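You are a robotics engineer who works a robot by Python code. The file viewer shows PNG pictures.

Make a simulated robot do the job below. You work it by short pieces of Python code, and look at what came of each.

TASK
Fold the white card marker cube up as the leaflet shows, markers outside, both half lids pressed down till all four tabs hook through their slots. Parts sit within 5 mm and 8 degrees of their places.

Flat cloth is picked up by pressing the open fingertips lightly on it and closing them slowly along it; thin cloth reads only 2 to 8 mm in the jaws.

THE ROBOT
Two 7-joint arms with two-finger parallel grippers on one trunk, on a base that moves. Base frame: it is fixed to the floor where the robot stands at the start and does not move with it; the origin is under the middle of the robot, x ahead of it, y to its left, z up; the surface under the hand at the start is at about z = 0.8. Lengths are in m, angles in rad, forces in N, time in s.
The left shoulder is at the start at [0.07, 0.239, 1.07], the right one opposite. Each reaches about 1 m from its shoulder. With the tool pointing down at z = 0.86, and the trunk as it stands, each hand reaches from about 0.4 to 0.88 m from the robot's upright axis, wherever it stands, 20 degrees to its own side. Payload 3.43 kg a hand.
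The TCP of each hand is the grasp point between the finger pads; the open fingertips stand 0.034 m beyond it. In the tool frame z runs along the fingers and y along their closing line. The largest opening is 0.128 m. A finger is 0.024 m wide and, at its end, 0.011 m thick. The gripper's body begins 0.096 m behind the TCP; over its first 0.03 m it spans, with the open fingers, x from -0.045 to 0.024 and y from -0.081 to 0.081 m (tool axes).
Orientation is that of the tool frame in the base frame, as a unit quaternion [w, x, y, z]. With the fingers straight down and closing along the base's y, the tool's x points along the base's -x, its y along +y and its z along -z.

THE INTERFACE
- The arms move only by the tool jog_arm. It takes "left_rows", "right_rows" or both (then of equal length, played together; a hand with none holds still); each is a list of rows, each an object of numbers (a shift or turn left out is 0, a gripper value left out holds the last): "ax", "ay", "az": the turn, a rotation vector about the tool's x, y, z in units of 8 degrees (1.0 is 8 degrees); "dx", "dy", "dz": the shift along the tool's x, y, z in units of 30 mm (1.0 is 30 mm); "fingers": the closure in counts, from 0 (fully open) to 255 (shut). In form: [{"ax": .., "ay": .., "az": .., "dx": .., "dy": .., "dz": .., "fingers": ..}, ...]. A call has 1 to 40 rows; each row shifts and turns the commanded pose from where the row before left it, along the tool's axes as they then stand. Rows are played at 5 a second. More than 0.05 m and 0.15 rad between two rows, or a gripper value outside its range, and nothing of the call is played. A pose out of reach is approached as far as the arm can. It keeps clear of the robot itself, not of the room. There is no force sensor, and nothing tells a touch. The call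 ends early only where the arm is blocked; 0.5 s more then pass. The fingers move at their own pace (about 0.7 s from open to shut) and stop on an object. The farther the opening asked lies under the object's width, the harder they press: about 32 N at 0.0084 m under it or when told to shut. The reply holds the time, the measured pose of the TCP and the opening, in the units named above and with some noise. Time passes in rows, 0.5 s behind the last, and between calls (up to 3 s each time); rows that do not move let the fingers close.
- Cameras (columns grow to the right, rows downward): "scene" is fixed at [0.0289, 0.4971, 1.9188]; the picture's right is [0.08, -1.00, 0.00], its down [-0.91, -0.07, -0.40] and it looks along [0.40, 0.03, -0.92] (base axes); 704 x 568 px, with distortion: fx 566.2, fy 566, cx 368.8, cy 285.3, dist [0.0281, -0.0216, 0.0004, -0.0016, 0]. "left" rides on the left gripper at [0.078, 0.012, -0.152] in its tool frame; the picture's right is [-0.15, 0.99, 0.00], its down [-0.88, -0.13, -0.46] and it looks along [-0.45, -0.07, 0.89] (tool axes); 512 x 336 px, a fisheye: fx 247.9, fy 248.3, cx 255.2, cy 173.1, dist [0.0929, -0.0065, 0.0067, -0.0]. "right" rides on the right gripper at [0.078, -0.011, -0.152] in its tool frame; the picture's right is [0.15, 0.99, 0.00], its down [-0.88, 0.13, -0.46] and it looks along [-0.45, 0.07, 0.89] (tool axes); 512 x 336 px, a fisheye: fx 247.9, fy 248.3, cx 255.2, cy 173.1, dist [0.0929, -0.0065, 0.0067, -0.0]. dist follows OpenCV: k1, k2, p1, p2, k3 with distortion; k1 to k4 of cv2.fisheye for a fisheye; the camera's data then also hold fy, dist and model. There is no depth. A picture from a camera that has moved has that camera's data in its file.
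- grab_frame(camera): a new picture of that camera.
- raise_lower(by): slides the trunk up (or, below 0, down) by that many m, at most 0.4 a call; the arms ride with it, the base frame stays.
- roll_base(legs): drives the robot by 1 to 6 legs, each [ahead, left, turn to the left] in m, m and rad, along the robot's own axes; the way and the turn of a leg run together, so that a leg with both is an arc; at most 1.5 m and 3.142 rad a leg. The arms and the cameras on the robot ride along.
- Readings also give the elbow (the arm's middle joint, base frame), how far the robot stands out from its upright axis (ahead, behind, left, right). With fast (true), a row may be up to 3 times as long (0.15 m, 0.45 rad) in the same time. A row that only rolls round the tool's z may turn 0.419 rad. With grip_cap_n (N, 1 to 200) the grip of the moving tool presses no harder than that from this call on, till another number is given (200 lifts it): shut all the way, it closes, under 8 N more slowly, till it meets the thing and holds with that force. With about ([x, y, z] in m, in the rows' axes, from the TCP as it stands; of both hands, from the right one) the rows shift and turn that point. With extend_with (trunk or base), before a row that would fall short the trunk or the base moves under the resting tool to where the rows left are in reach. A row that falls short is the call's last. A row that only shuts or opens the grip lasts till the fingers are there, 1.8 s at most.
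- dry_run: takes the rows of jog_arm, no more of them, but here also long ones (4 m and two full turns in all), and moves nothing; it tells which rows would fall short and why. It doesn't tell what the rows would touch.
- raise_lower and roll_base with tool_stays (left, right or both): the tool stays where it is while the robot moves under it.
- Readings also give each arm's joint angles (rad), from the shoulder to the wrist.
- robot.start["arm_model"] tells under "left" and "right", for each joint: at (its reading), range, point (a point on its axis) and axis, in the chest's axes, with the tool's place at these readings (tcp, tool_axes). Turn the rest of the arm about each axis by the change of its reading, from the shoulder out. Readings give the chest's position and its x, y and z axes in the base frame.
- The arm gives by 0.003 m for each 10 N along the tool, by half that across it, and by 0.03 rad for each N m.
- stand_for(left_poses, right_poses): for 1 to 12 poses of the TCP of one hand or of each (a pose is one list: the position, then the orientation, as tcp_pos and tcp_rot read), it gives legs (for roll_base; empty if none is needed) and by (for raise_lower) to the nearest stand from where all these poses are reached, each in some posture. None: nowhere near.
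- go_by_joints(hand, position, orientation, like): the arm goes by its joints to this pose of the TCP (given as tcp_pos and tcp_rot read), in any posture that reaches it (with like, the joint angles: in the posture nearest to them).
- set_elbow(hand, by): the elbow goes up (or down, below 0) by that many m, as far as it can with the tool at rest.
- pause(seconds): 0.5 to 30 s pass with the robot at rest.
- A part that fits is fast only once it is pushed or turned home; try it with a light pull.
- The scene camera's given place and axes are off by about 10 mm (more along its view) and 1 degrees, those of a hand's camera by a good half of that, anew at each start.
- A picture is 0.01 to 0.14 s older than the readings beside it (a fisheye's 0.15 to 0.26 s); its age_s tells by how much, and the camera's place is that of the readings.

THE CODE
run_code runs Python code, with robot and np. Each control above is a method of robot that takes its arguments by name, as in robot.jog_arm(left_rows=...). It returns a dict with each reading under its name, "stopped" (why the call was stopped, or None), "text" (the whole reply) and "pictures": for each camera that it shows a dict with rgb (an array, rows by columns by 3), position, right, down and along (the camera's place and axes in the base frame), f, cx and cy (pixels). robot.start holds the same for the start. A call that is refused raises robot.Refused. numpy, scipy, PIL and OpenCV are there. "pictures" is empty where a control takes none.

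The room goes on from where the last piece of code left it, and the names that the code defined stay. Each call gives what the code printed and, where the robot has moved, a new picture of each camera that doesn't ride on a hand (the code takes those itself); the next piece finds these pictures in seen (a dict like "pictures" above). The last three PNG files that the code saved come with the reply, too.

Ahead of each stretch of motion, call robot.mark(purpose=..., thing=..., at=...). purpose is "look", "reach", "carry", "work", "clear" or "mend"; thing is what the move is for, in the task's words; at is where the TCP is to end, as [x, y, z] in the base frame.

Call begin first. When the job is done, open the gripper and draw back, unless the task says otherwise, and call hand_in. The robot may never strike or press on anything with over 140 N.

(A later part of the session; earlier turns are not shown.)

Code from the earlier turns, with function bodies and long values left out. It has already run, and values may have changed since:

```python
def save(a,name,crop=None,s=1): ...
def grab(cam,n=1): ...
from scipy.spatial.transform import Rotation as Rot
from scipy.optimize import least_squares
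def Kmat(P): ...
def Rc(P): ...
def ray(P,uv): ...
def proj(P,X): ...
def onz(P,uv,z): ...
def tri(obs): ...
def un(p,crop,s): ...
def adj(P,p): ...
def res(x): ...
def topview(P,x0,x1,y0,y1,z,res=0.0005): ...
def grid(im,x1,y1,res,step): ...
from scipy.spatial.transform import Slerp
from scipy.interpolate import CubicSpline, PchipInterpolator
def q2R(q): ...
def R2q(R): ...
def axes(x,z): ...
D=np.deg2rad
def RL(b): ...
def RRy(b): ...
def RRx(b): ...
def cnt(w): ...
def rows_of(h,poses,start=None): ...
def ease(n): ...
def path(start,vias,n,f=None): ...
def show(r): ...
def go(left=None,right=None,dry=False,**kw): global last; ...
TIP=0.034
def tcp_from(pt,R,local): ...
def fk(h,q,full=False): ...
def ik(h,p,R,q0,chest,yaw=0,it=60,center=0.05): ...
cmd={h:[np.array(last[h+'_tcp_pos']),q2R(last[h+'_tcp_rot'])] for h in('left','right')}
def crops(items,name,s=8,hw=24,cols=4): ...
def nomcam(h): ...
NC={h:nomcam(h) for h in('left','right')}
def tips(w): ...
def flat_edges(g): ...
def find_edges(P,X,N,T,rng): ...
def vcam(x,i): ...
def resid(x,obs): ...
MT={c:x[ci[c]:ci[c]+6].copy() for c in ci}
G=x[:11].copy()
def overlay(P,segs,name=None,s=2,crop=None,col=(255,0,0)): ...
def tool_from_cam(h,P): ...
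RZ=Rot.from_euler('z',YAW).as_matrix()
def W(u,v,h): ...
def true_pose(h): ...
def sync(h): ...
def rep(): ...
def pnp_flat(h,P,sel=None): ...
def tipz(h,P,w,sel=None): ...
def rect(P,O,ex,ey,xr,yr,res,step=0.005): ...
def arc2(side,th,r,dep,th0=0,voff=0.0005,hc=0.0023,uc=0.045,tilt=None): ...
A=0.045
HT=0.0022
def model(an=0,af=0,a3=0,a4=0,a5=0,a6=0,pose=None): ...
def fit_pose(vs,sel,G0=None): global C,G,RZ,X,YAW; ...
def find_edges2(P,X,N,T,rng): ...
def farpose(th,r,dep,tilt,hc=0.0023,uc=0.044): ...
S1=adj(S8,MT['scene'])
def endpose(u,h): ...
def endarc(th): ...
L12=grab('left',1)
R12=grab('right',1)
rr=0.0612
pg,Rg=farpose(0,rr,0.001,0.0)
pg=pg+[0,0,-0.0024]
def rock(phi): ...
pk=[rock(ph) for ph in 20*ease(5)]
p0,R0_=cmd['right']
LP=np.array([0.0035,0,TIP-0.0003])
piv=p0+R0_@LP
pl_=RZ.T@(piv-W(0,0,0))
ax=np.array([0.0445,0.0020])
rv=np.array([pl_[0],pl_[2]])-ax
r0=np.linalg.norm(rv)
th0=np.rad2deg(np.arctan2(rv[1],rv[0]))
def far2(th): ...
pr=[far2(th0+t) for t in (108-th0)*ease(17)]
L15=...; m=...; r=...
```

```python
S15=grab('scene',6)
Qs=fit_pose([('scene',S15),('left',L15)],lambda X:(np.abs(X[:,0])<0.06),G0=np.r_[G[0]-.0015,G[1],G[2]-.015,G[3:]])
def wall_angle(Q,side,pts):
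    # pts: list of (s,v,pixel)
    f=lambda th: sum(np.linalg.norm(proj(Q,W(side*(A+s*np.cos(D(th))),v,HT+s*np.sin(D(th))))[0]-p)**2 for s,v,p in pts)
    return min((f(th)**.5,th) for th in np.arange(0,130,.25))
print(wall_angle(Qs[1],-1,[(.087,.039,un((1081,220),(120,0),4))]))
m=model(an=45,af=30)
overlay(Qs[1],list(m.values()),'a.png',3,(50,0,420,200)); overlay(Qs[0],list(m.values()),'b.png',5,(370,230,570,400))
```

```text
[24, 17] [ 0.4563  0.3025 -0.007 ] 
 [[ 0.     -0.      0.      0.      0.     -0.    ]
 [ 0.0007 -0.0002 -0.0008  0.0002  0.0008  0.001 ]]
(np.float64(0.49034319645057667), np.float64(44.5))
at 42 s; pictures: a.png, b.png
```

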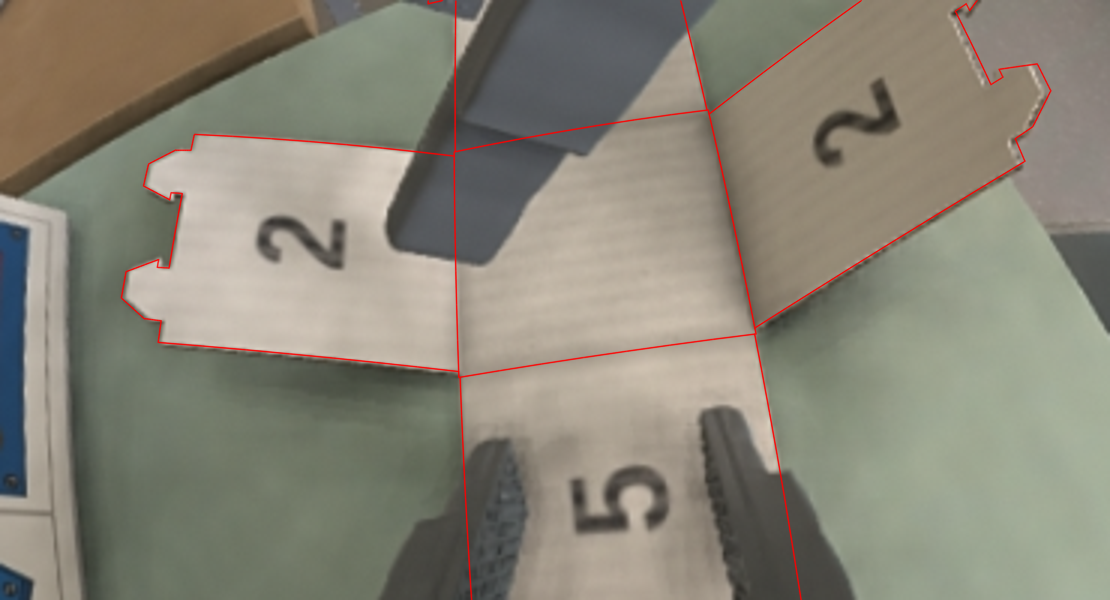

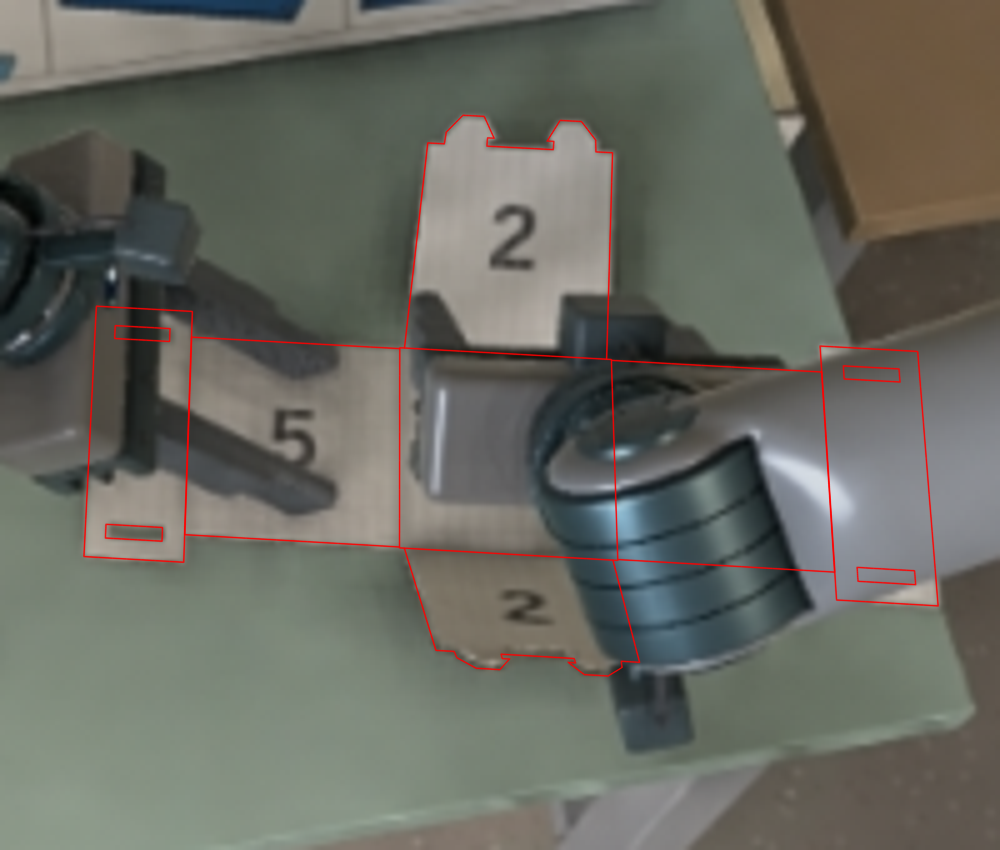

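```python
def far3(th,r=0.064,dep=0.009):
    tilt=PchipInterpolator([30,60,115],[6,18,42])(th)
    return arc2(1,th,r,dep,tilt=tilt,hc=0.0018,uc=0.0443)
pg,Rg=far3(30)
pr=path(cmd['right'],[(pg+[-0.012,0,.022],RZ@RRx(-12)),(pg,Rg)],8,cnt(0.096))
pr+=[(pg,Rg,cnt(w)) for w in(0.086,0.078,0.072)]
pf=[far3(30+t) for t in 85*ease(12)]
r=go(None,pr+pf,dry=True)
if 'short' not in r['text']:
    robot.mark(purpose='mend',thing='marker cube: grip far wall 2 deeper after it slipped',at=[float(v) for v in pg])
    r=go(None,pr,grip_cap_n=10)
    if 0.077<r['right_width']<0.084:
        robot.mark(purpose='work',thing='marker cube: fold far wall 2 up',at=[float(v) for v in pf[-1][0]])
        r=go(None,pf)
    L16=grab('left',2); R16=grab('right',2); m=model(an=44.5,af=115)
    overlay(adj(L16,MT['left']),list(m.values()),'a.png',4,(120,0,420,200)); overlay(adj(R16,MT['right']),list(m.values()),'b.png',2.5)
```

```text
every row is in reach
left [0.4593 0.4075 0.8353] err mm [ 2.  -0.9  2.3] rot err deg [-0.13 -0.03  0.15] w 0.0495 j [1.693, 0.988, -1.892, 1.909, 2.155, -0.815, 2.183] elb [0.2272, 0.8017, 1.0906]
right [0.5646 0.3026 0.8599] err mm [0.2 0.3 0.1] rot err deg [ 0.22 -0.3   0.53] w 0.08 j [1.721, 0.047, -1.735, 1.299, -1.489, 1.421, -1.902] elb [0.3927, -0.0037, 1.1257]
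t 45.2 stopped None chest [-0.0998, 0.2264, 1.0686]
left [0.4595 0.4073 0.8353] err mm [ 2.2 -1.1  2.3] rot err deg [-0.17 -0.08  0.25] w 0.0495 j [1.691, 0.988, -1.892, 1.908, 2.155, -0.815, 2.183] elb [0.2272, 0.8017, 1.0906]
right [0.4653 0.3031 0.8849] err mm [ 0.3  0.1 -0.8] rot err deg [ 0.4  -0.67  0.31] w 0.08 j [1.901, 0.033, -1.911, 2.047, -2.108, 1.47, -1.023] elb [0.3729, -0.0021, 1.1989]
t 48.0 stopped None chest [-0.1003, 0.2264, 1.0688]
at 48 s; pictures: scene, a.png, b.png
```

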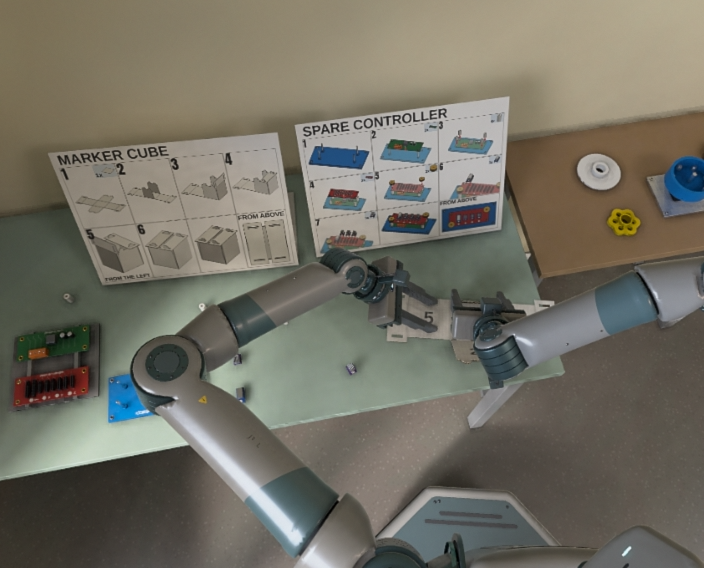

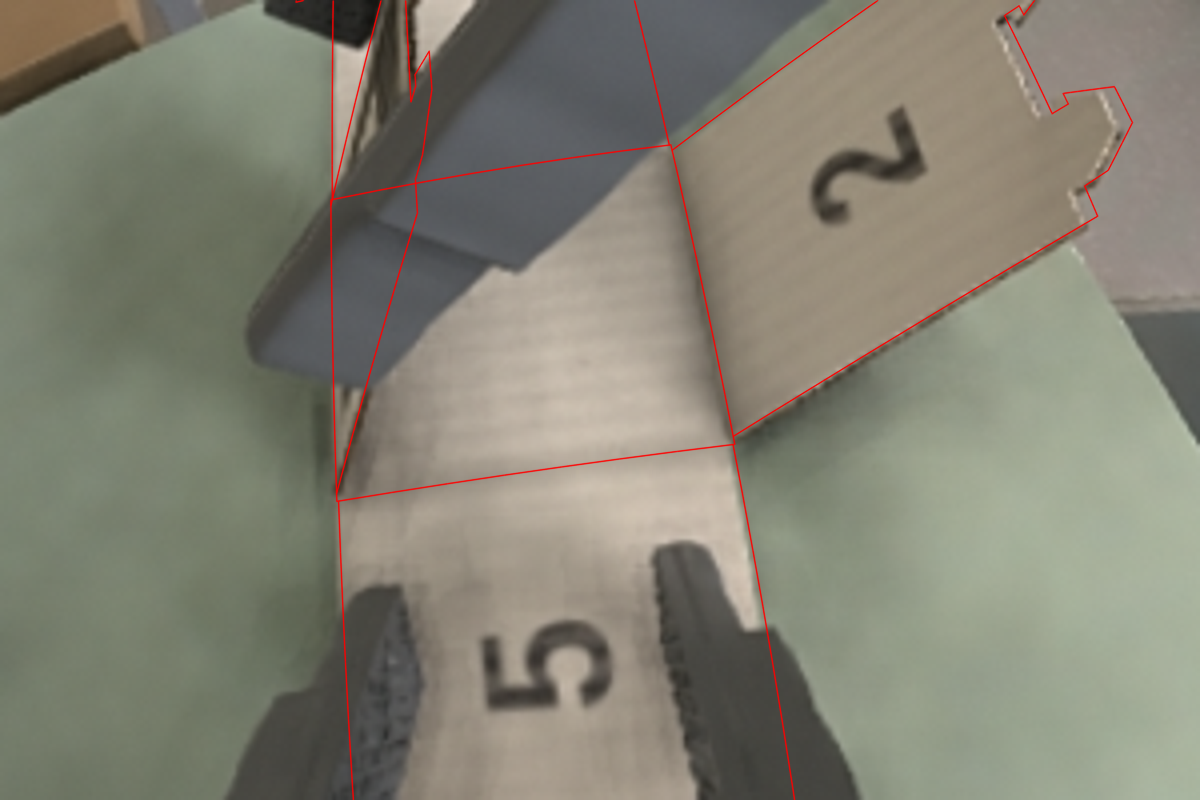

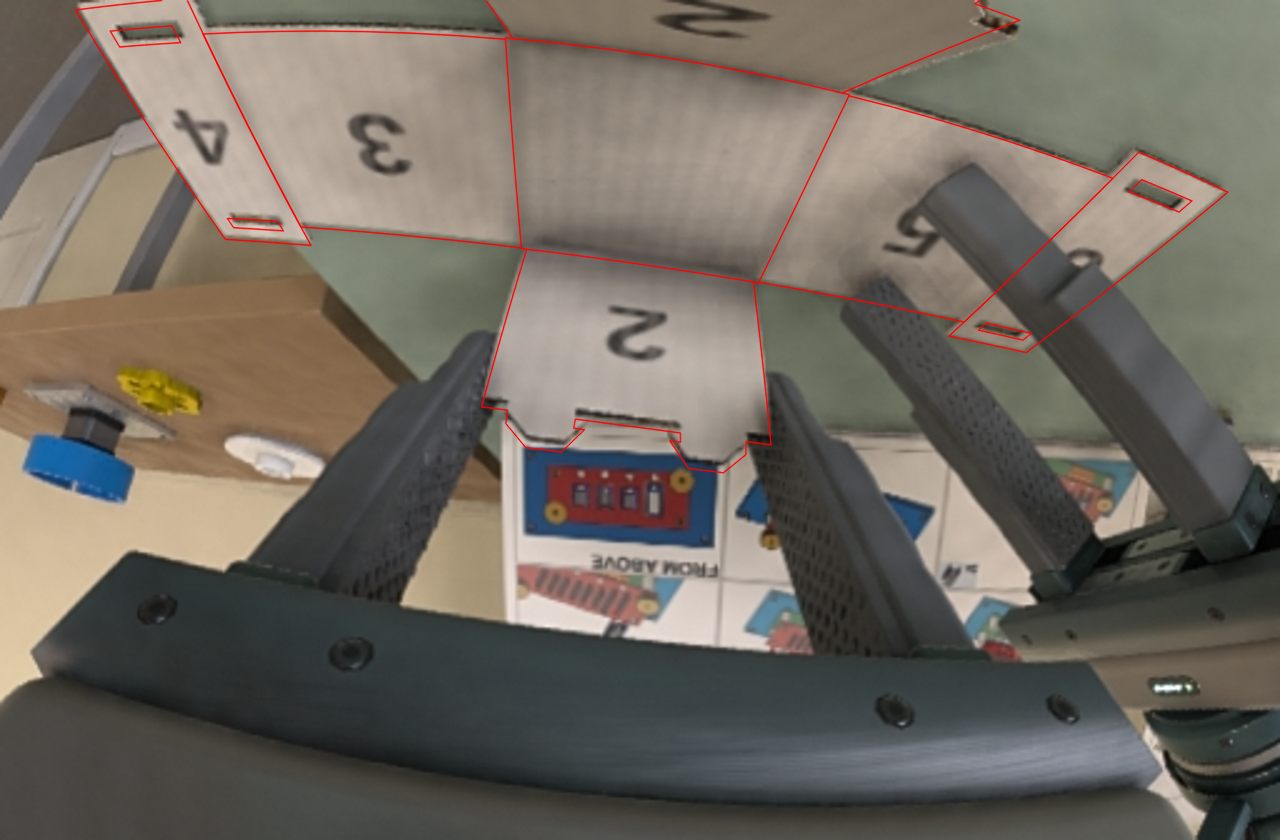

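```python
def lpose(u,vup,h0,b,f=None):
    R=RZ@RL(b); return tcp_from(W(u,vup+0.024*np.cos(D(b)),h0),R,[-0.012,0,TIP]),R,f
pA=lpose(-0.015,0.052,0.003,52)
v1=lpose(-0.003,0.072,0.009,44); v2=lpose(-0.014,0.060,0.009,51)
pl=path(cmd['left'],[v1[:2],v2[:2],pA[:2]],8)
pl=[(p,R,f) for (p,R,_),f in zip(pl,[None,None,0,0,0,0,0,0])]
pB=path(pl[-1],[lpose(-0.015,0.029,0.0018,52)[:2]],3)
pC=path(pB[-1],[lpose(0,0.008,0.0015,52)[:2]],6,cnt(0.094))
r=go(pl+pB+pC,None,dry=True)
if 'short' not in r['text']:
    robot.mark(purpose='reach',thing='marker cube: both walls 2 from outside',at=[float(v) for v in pC[-1][0]])
    r=go(pl,None); rep()
    L17=grab('left',3); R17=grab('right',3); m=model(an=43.5,af=115)
    overlay(adj(L17,MT['left']),list(m.values()),'a.png',4,(120,20,420,240)); overlay(adj(R17,MT['right']),list(m.values()),'b.png',2.5)
```

```text
every row is in reach
left [0.4449 0.3903 0.833 ] err mm [ 3.   1.5 -0.4] rot err deg [ 0.21 -0.18  0.4 ] w 0.1281 j [1.566, 1.031, -1.81, 1.941, 2.272, -0.724, 2.046] elb [0.2164, 0.8131, 1.0593]
right [0.4654 0.303  0.8849] err mm [ 0.4  0.  -0.8] rot err deg [ 0.38 -0.56  0.06] w 0.08 j [1.901, 0.037, -1.909, 2.047, -2.105, 1.47, -1.025] elb [0.3732, 0.0025, 1.1948]
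t 50.0 stopped None chest [-0.0998, 0.2268, 1.0688]
left cam-derived [0.4412 0.3915 0.8335] err mm [-0.74  2.66  0.16] rot [ 0.15 -0.17  0.15] tips z [0.8222 0.8033 0.8218 0.8029]
right cam-derived [0.4639 0.3029 0.8861] err mm [-1.15 -0.08  0.35] rot [ 0.4  -0.19  0.29] tips z [0.8526 0.8687 0.8531 0.8692]
at 50 s; pictures: scene, a.png, b.png
```

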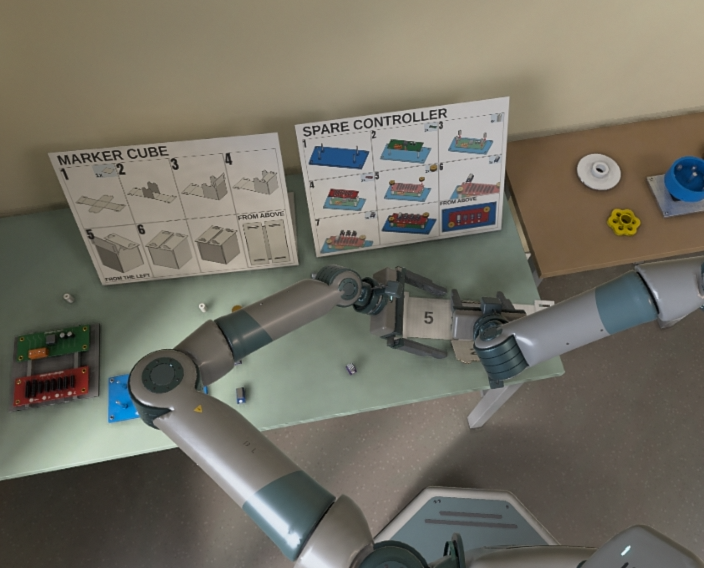

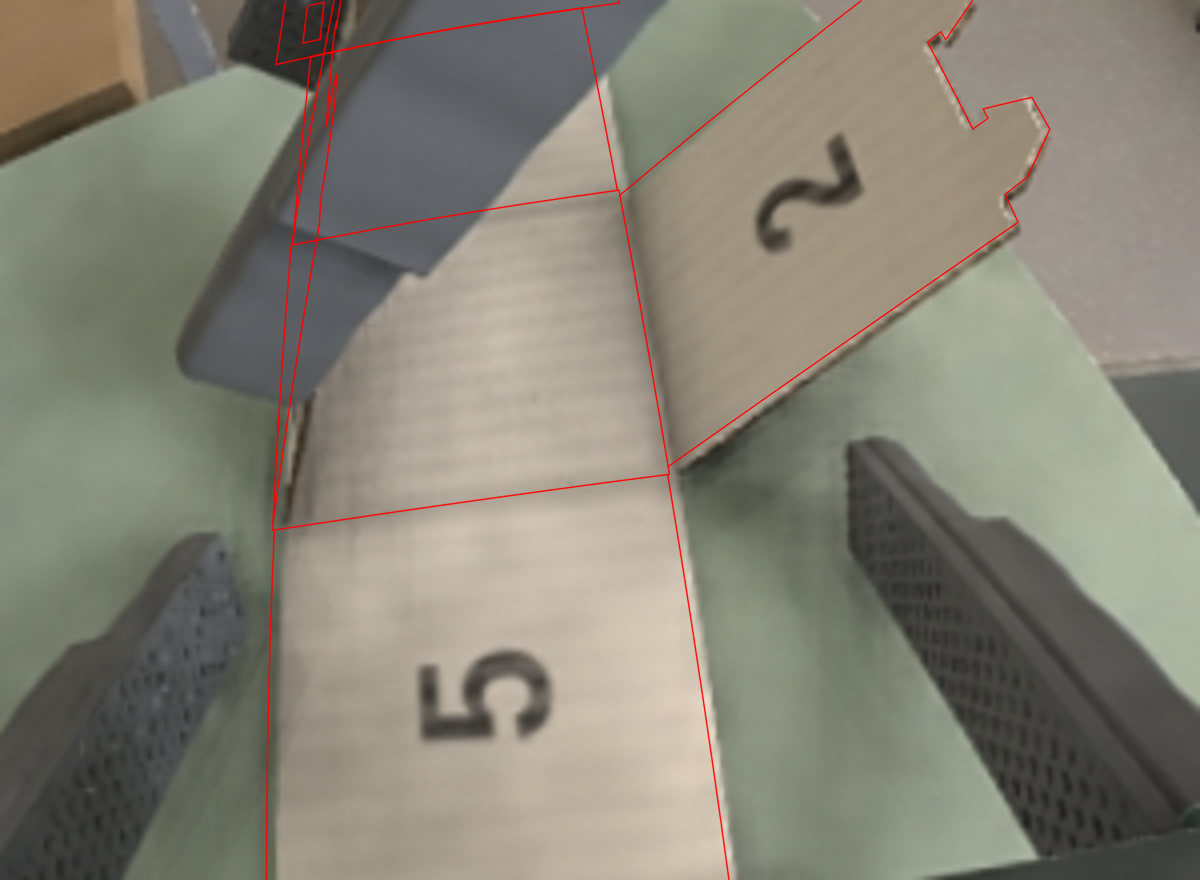

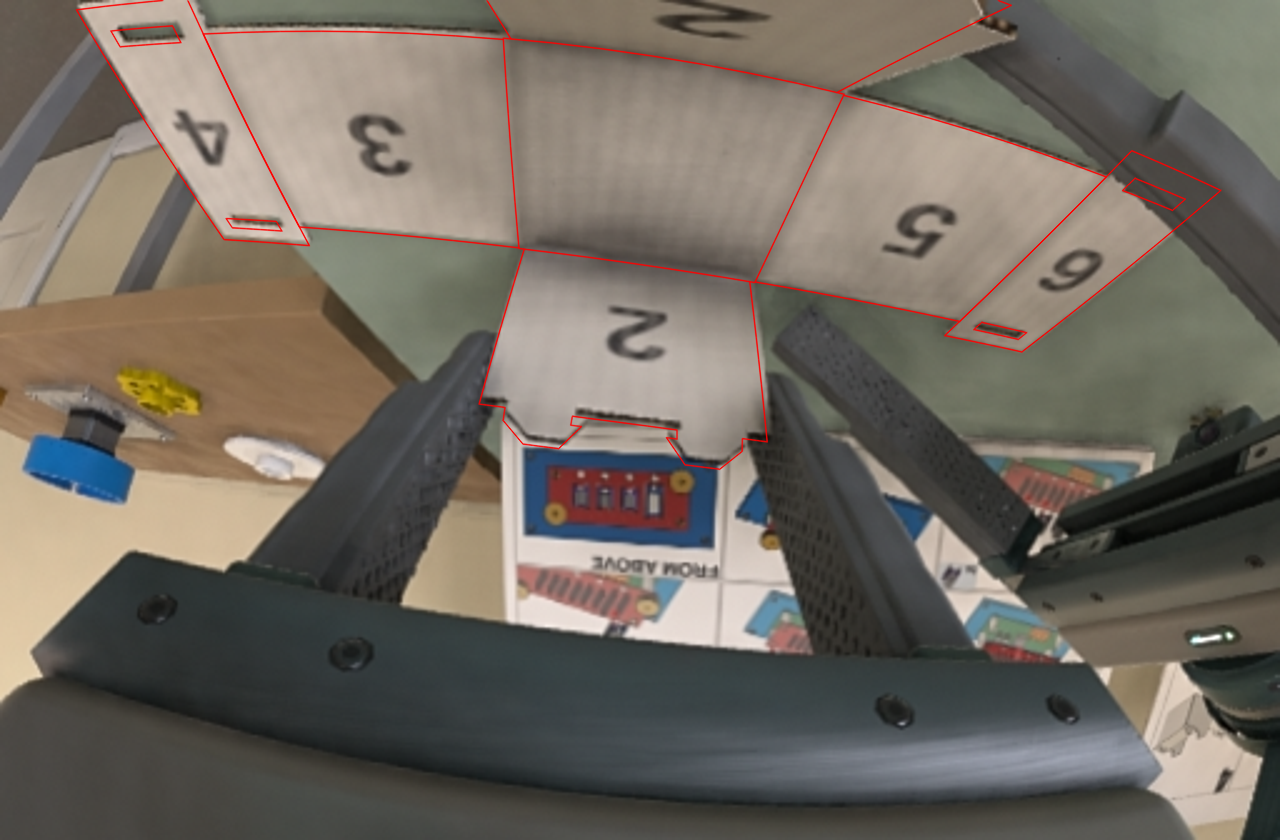

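```python
def loc(p): return RZ.T@(np.array(p)-W(0,0,0))
def pnp_pts(h,P,pts3,px,edges=None):
    Q=adj(P,MT[h]); p=np.zeros(6); obs=None
    for k in range(3):
        if edges is not None: obs=find_edges2(adj(Q,p),*edges,[4,3,2][k])
        def f(p):
            r=list(((proj(adj(Q,p),pts3)-px)/.5).ravel())+list(p[:3]/.002)+list(p[3:]/.002)
            if obs is not None and len(obs[0]): r+=list(((proj(adj(Q,p),edges[0][obs[0]])-obs[1])*obs[2]).sum(1)/.5)
            return np.array(r)
        p=least_squares(f,p,loss='soft_l1',x_scale=.001).x
    Q=adj(Q,p); M=adj(NC[h],MT[h]); R=Rc(Q)@Rc(M).T
    return Q['position']-R@M['position'],R,Q
Xe,Ne,Te=flat_edges(G); ms=np.array([abs(loc(a)[0])<.05 and loc(a)[1]>.046 for a in Xe])
p,R,Q=pnp_pts('left',L17,[W(-.0446,.0435,HT),W(.0446,.0435,HT)],np.array([un((676,469),(120,20),4),un((283,527),(120,20),4)]),(Xe[ms],Ne[ms],Te[ms]))
offL=p-cmd['left'][0]; print('off',offL,np.rad2deg(Rot.from_matrix(R@cmd['left'][1].T).as_rotvec()))
print(np.array([loc(a) for a in p+tips(.128)@R.T]))
print(wall_angle(Q,-1,[(.087,.039,un((1019,229),(120,20),4))]))
```

```text
off [0.001  0.0025 0.0014] [ 0.1397 -0.2046  0.2142]
[[ 0.0501  0.0548  0.0235]
 [ 0.0501  0.0696  0.0046]
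 [-0.0779  0.0543  0.023 ]
 [-0.0779  0.0692  0.0041]]
(np.float64(0.15155886114979855), np.float64(43.75))
at 50 s; pictures: none, as the robot has not moved
```

```python
pl=path(cmd['left'],[lpose(-0.016,0.027,0.0014,52)[:2]],4,0)
for u,w,vu in((-0.0135,.127,.0265),(-0.010,.121,.0255),(-0.0065,.113,.0235),(-0.0035,.106,.020),(-0.0015,.100,.015),(-0.001,.096,.010),(-0.001,.095,.006),(-0.001,.095,.004)):
    pl.append(lpose(u,vu,0.0014,52,cnt(w)))
robot.mark(purpose='work',thing='marker cube: raise both walls 2 upright between the left fingers',at=[float(v) for v in pl[-1][0]])
r=go(pl,None,grip_cap_n=10)
L18=grab('left',3); R18=grab('right',3); m=model(an=90,af=115)
overlay(adj(L18,MT['left']),list(m.values()),'a.png',4,(120,20,420,240)); overlay(adj(R18,MT['right']),list(m.values()),'b.png',2.5)
```

```text
left [0.4568 0.3402 0.8309] err mm [ 1.2 -0.5 -0.9] rot err deg [ 0.28 -0.11  0.  ] w 0.0961 j [1.576, 0.916, -1.833, 1.92, 2.236, -0.651, 2.126] elb [0.2541, 0.7844, 1.066]
right [0.4657 0.303  0.8844] err mm [ 0.7  0.  -1.3] rot err deg [ 0.29 -0.45  0.27] w 0.08 j [1.897, 0.033, -1.915, 2.046, -2.11, 1.47, -1.021] elb [0.3763, 0.0012, 1.1977]
t 53.3 stopped None chest [-0.099, 0.2269, 1.0706]
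at 53 s; pictures: scene, a.png, b.png
```

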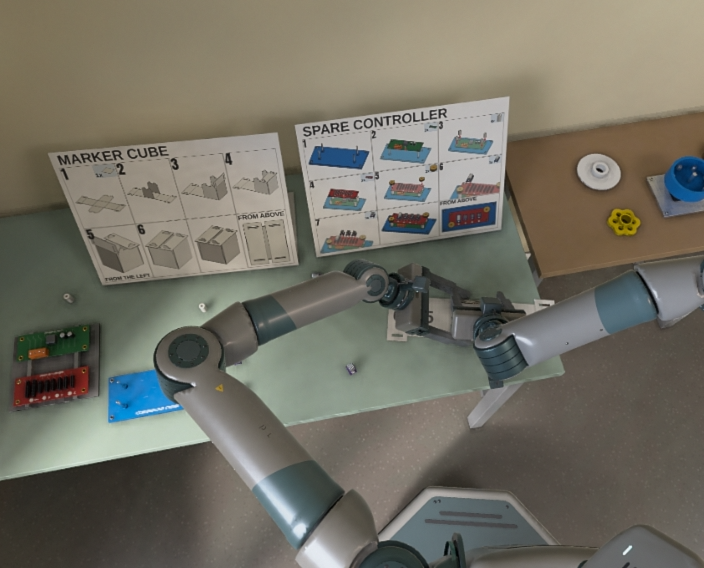

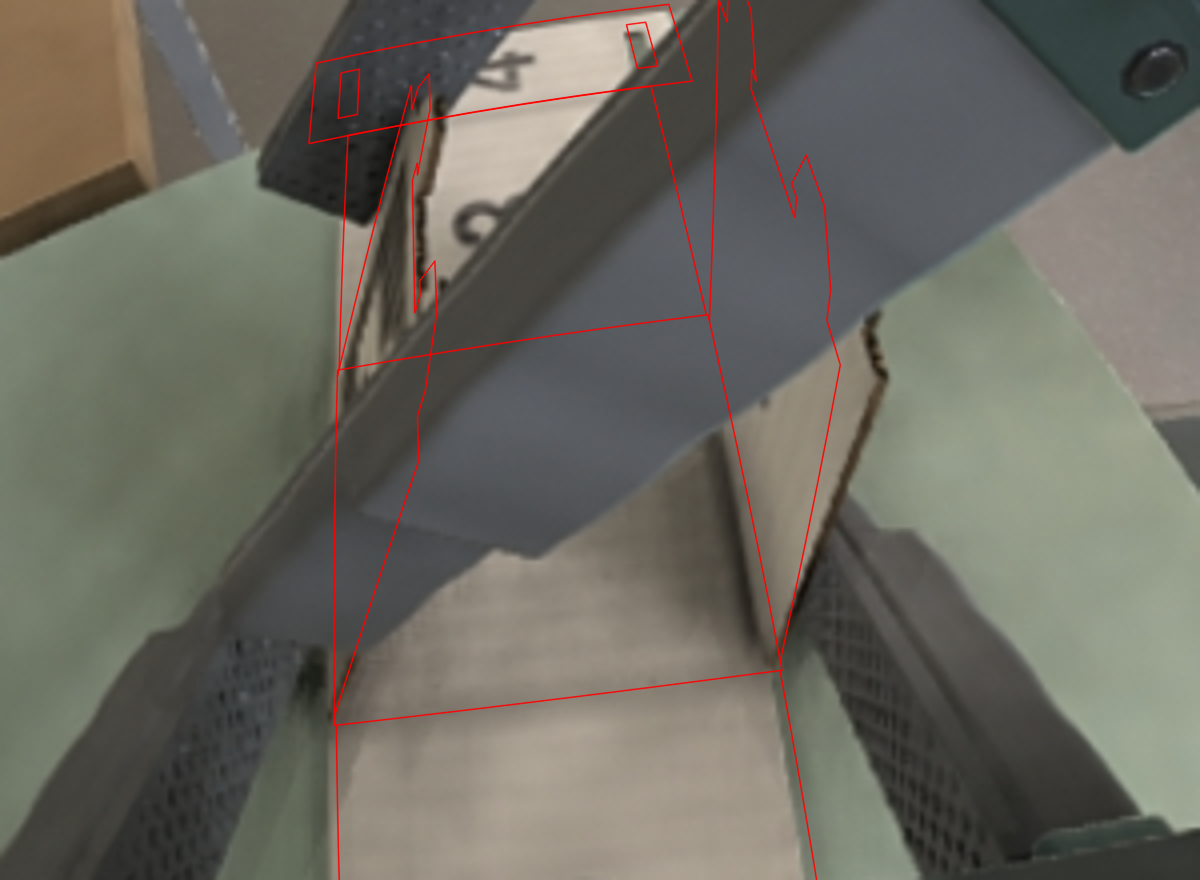

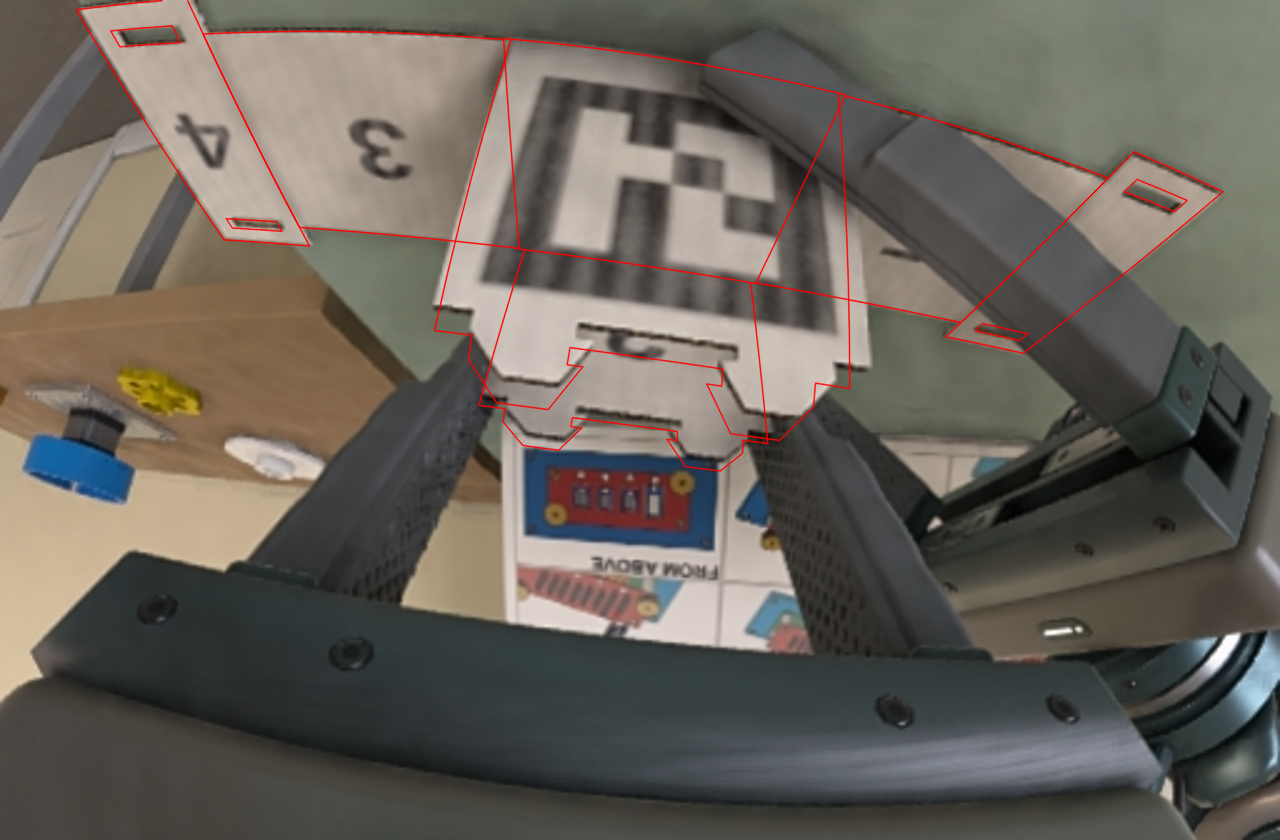

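```python
# table's right edge from the first scene picture
e1=onz(S1,un((1140,762),(375,245),6),0.8007)[0]; e2=onz(S1,un((885,0),(375,245),6),0.8007)[0]; print(loc(e1),loc(e2))
ed=lambda u: np.interp(u,[loc(e1)[0],loc(e2)[0]],[loc(e1)[1],loc(e2)[1]]); print([(u,round(ed(u),4)) for u in(0,.012,.022,.035,.056)])
def rP(u,v,h,b,f=None,corner=1):
    R=RZ@RRy(b); return tcp_from(W(u,v,h),R,[corner*0.012,0,TIP]),R,f
pl=[lpose(-0.001,0.004,0.0005,52,cnt(w)) for w in(0.091,0.087,0.082,0.080)]
p0,R0_=cmd['right']
pre=rP(0.024,-0.185,-0.004,55)
sl=Slerp([0,1],Rot.from_matrix([R0_,pre[1]]))
pr=[(p0,R0_,cnt(0.094))]*2
vias=[(p0+[-0.006,-0.001,0.035],sl(0.0).as_matrix()),(p0+[-0.01,-0.02,0.075],sl(0.1).as_matrix()),(p0+[-0.005,-0.13,0.075],sl(0.5).as_matrix()),(pre[0]+[0,-0.01,0.05],sl(0.92).as_matrix()),pre[:2]]
pt=path((p0,R0_),vias,24)
pt=[(p,R,cnt(0.094) if i<9 else 255) for i,(p,R,_) in enumerate(pt)]
print(max(np.linalg.norm(pt[i+1][0]-pt[i][0]) for i in range(23)),max(Rot.from_matrix(pt[i+1][1].T@pt[i][1]).magnitude() for i in range(23)))
r=go(None,pr+pt,dry=True)
```

```text
[-0.0994 -0.1874  0.0007] [ 0.1874 -0.1167  0.0007]
[(0, np.float64(-0.1629)), (0.012, np.float64(-0.1599)), (0.022, np.float64(-0.1574)), (0.035, np.float64(-0.1542)), (0.056, np.float64(-0.1491))]
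0.021619314870146972 0.12592107042533685
every row is in reach
at 53 s; pictures: scene
```

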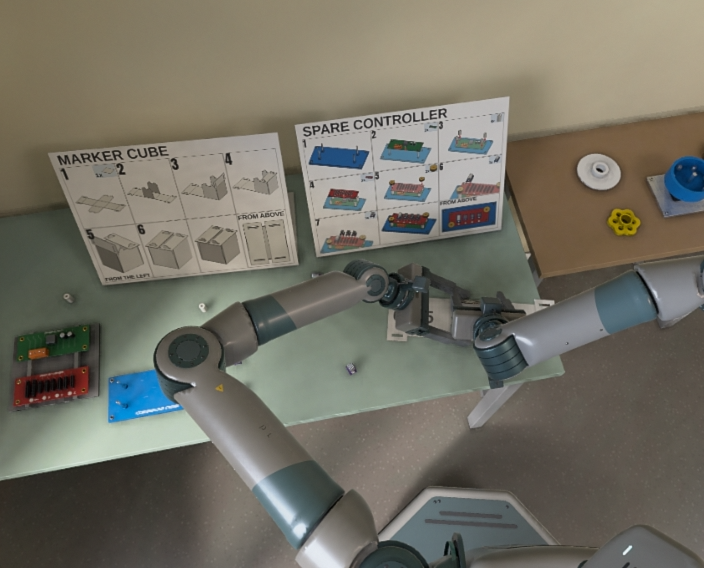

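```python
robot.mark(purpose='work',thing='marker cube: hold both walls 2 upright',at=[float(v) for v in pl[-1][0]])
r=go(pl,None,grip_cap_n=9)
if 0.087<r['left_width']<0.095:
    robot.mark(purpose='reach',thing='marker cube: let go of far wall 2, reach under lid 4',at=[float(v) for v in pre[0]])
    r=go(None,pr+pt); rep()
L19=grab('left',4); R19=grab('right',4); m=model(an=90,af=90)
overlay(adj(L19,MT['left']),list(m.values()),'a.png',5,(140,20,380,230)); overlay(adj(R19,MT['right']),list(m.values()),'b.png',4,(120,0,400,220))
```

```text
left [0.4577 0.3424 0.8313] err mm [2.1 1.7 0.4] rot err deg [ 0.17 -0.14  0.11] w 0.0909 j [1.574, 0.916, -1.831, 1.916, 2.238, -0.651, 2.122] elb [0.2554, 0.7845, 1.0635]
right [0.4654 0.3029 0.8846] err mm [ 0.4 -0.1 -1.1] rot err deg [ 0.34 -0.45  0.16] w 0.08 j [1.897, 0.033, -1.915, 2.046, -2.11, 1.47, -1.021] elb [0.3763, 0.0012, 1.1977]
t 54.5 stopped None chest [-0.0992, 0.2268, 1.0706]
left [0.4575 0.3404 0.8301] err mm [ 1.9 -0.3 -0.8] rot err deg [0.14 0.04 0.11] w 0.0912 j [1.574, 0.918, -1.827, 1.916, 2.243, -0.656, 2.122] elb [0.2536, 0.7849, 1.0605]
right [0.4805 0.0836 0.8035] err mm [ 1.7  0.9 -2.2] rot err deg [ 0.19 -0.39 -0.08] w 0.0278 j [1.246, 0.937, -1.461, 1.791, -0.976, 0.819, -1.091] elb [0.2327, -0.3424, 0.9833]
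t 61.5 stopped None chest [-0.0991, 0.2248, 1.0679]
left cam-derived [0.4548 0.3407 0.8316] err mm [-0.74  0.01  0.66] rot [ 0.11  0.06 -0.04] tips z [0.82   0.8011 0.8201 0.8012]
right cam-derived [0.4788 0.0829 0.8038] err mm [-0.01  0.27 -1.82] rot [ 0.44 -0.28  0.15] tips z [0.7944 0.7746 0.7945 0.7747]
at 63 s; pictures: scene, a.png, b.png
```

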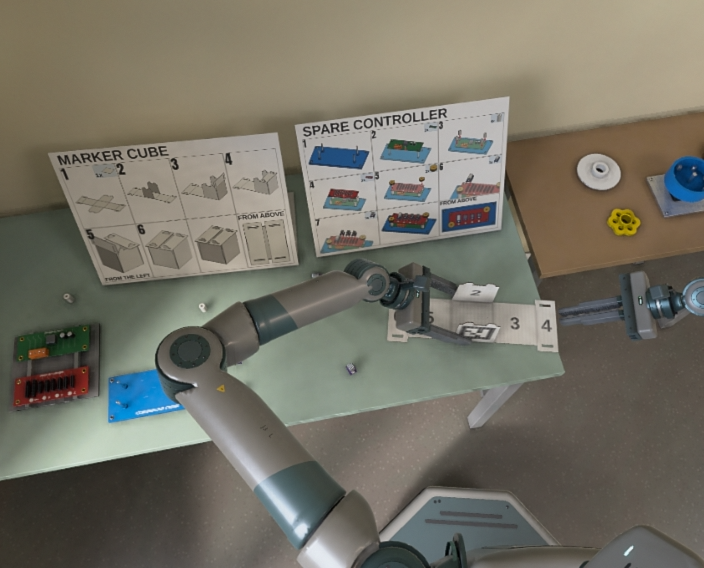

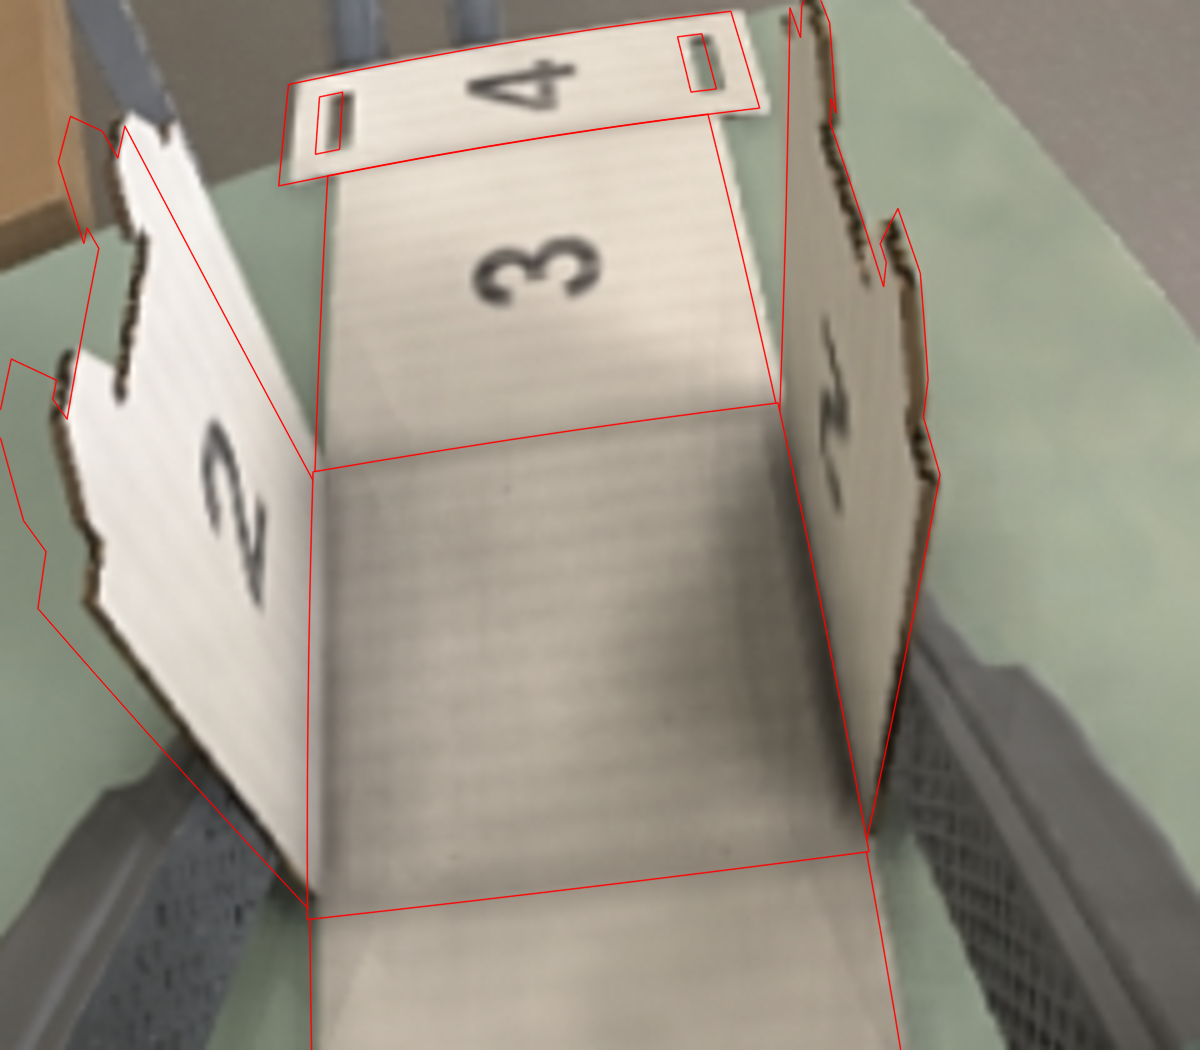

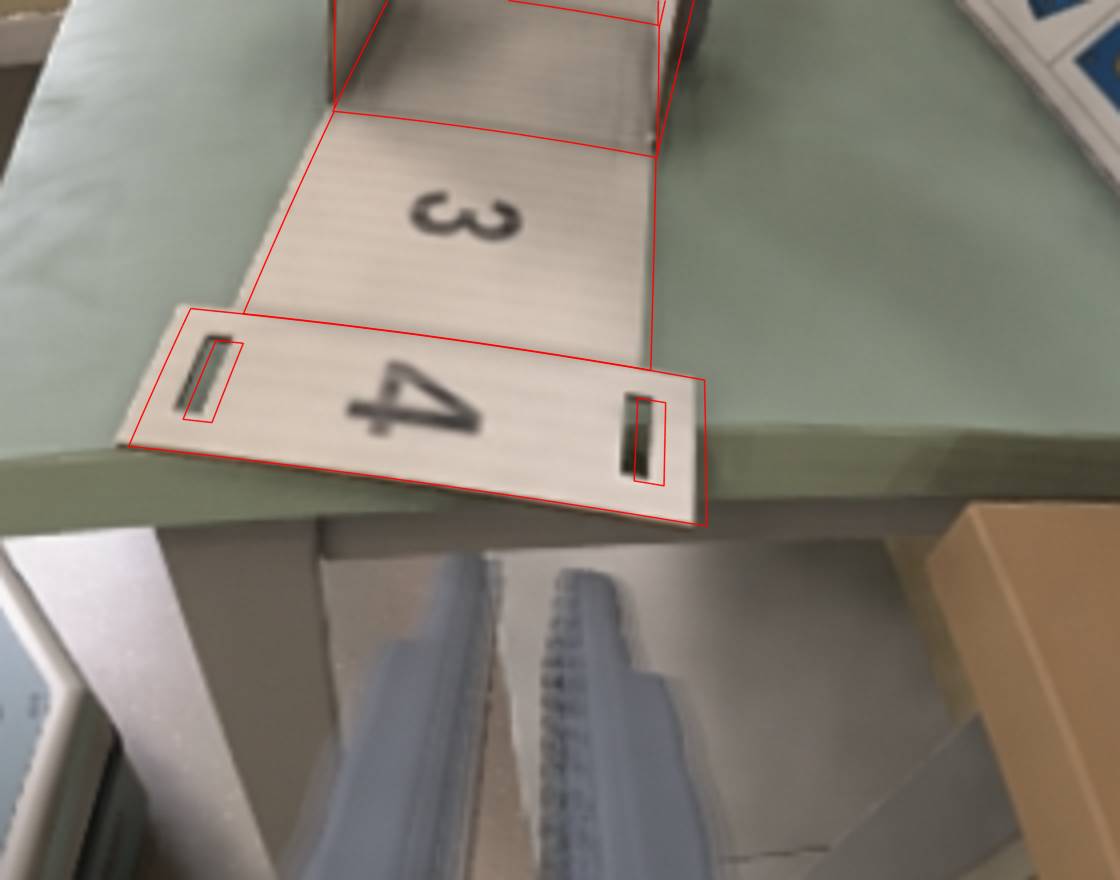

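```python
L19=grab('left',6); R19=grab('right',6); S19=grab('scene',6)
Qs=fit_pose([('scene',S19),('left',L19),('right',R19)],lambda X:(np.abs(X[:,0])<0.06)&(np.abs(X[:,1])>0.046),G0=np.r_[G[0]-.0007,G[1],G[2]-.01,G[3:]])
save(rect(Qs[2],W(0,0,.0022),RZ[:,0],-RZ[:,1],(-.065,.065),(.125,.182),.0001),'a.png')
m=model(an=90,af=90)
overlay(Qs[1],list(m.values()),'b.png',5,(130,10,380,230))
save(L19['rgb'],'c.png',(130,10,380,230),5)
```

```text
[53, 38, 34] [ 0.4557  0.3012 -0.0158] 
 [[-0.      0.     -0.     -0.0001 -0.0001 -0.    ]
 [-0.0013 -0.001   0.0003 -0.0002  0.0006  0.0022]
 [ 0.0004  0.0007  0.0006 -0.0014  0.0005 -0.    ]]
at 63 s; pictures: a.png, b.png, c.png
```

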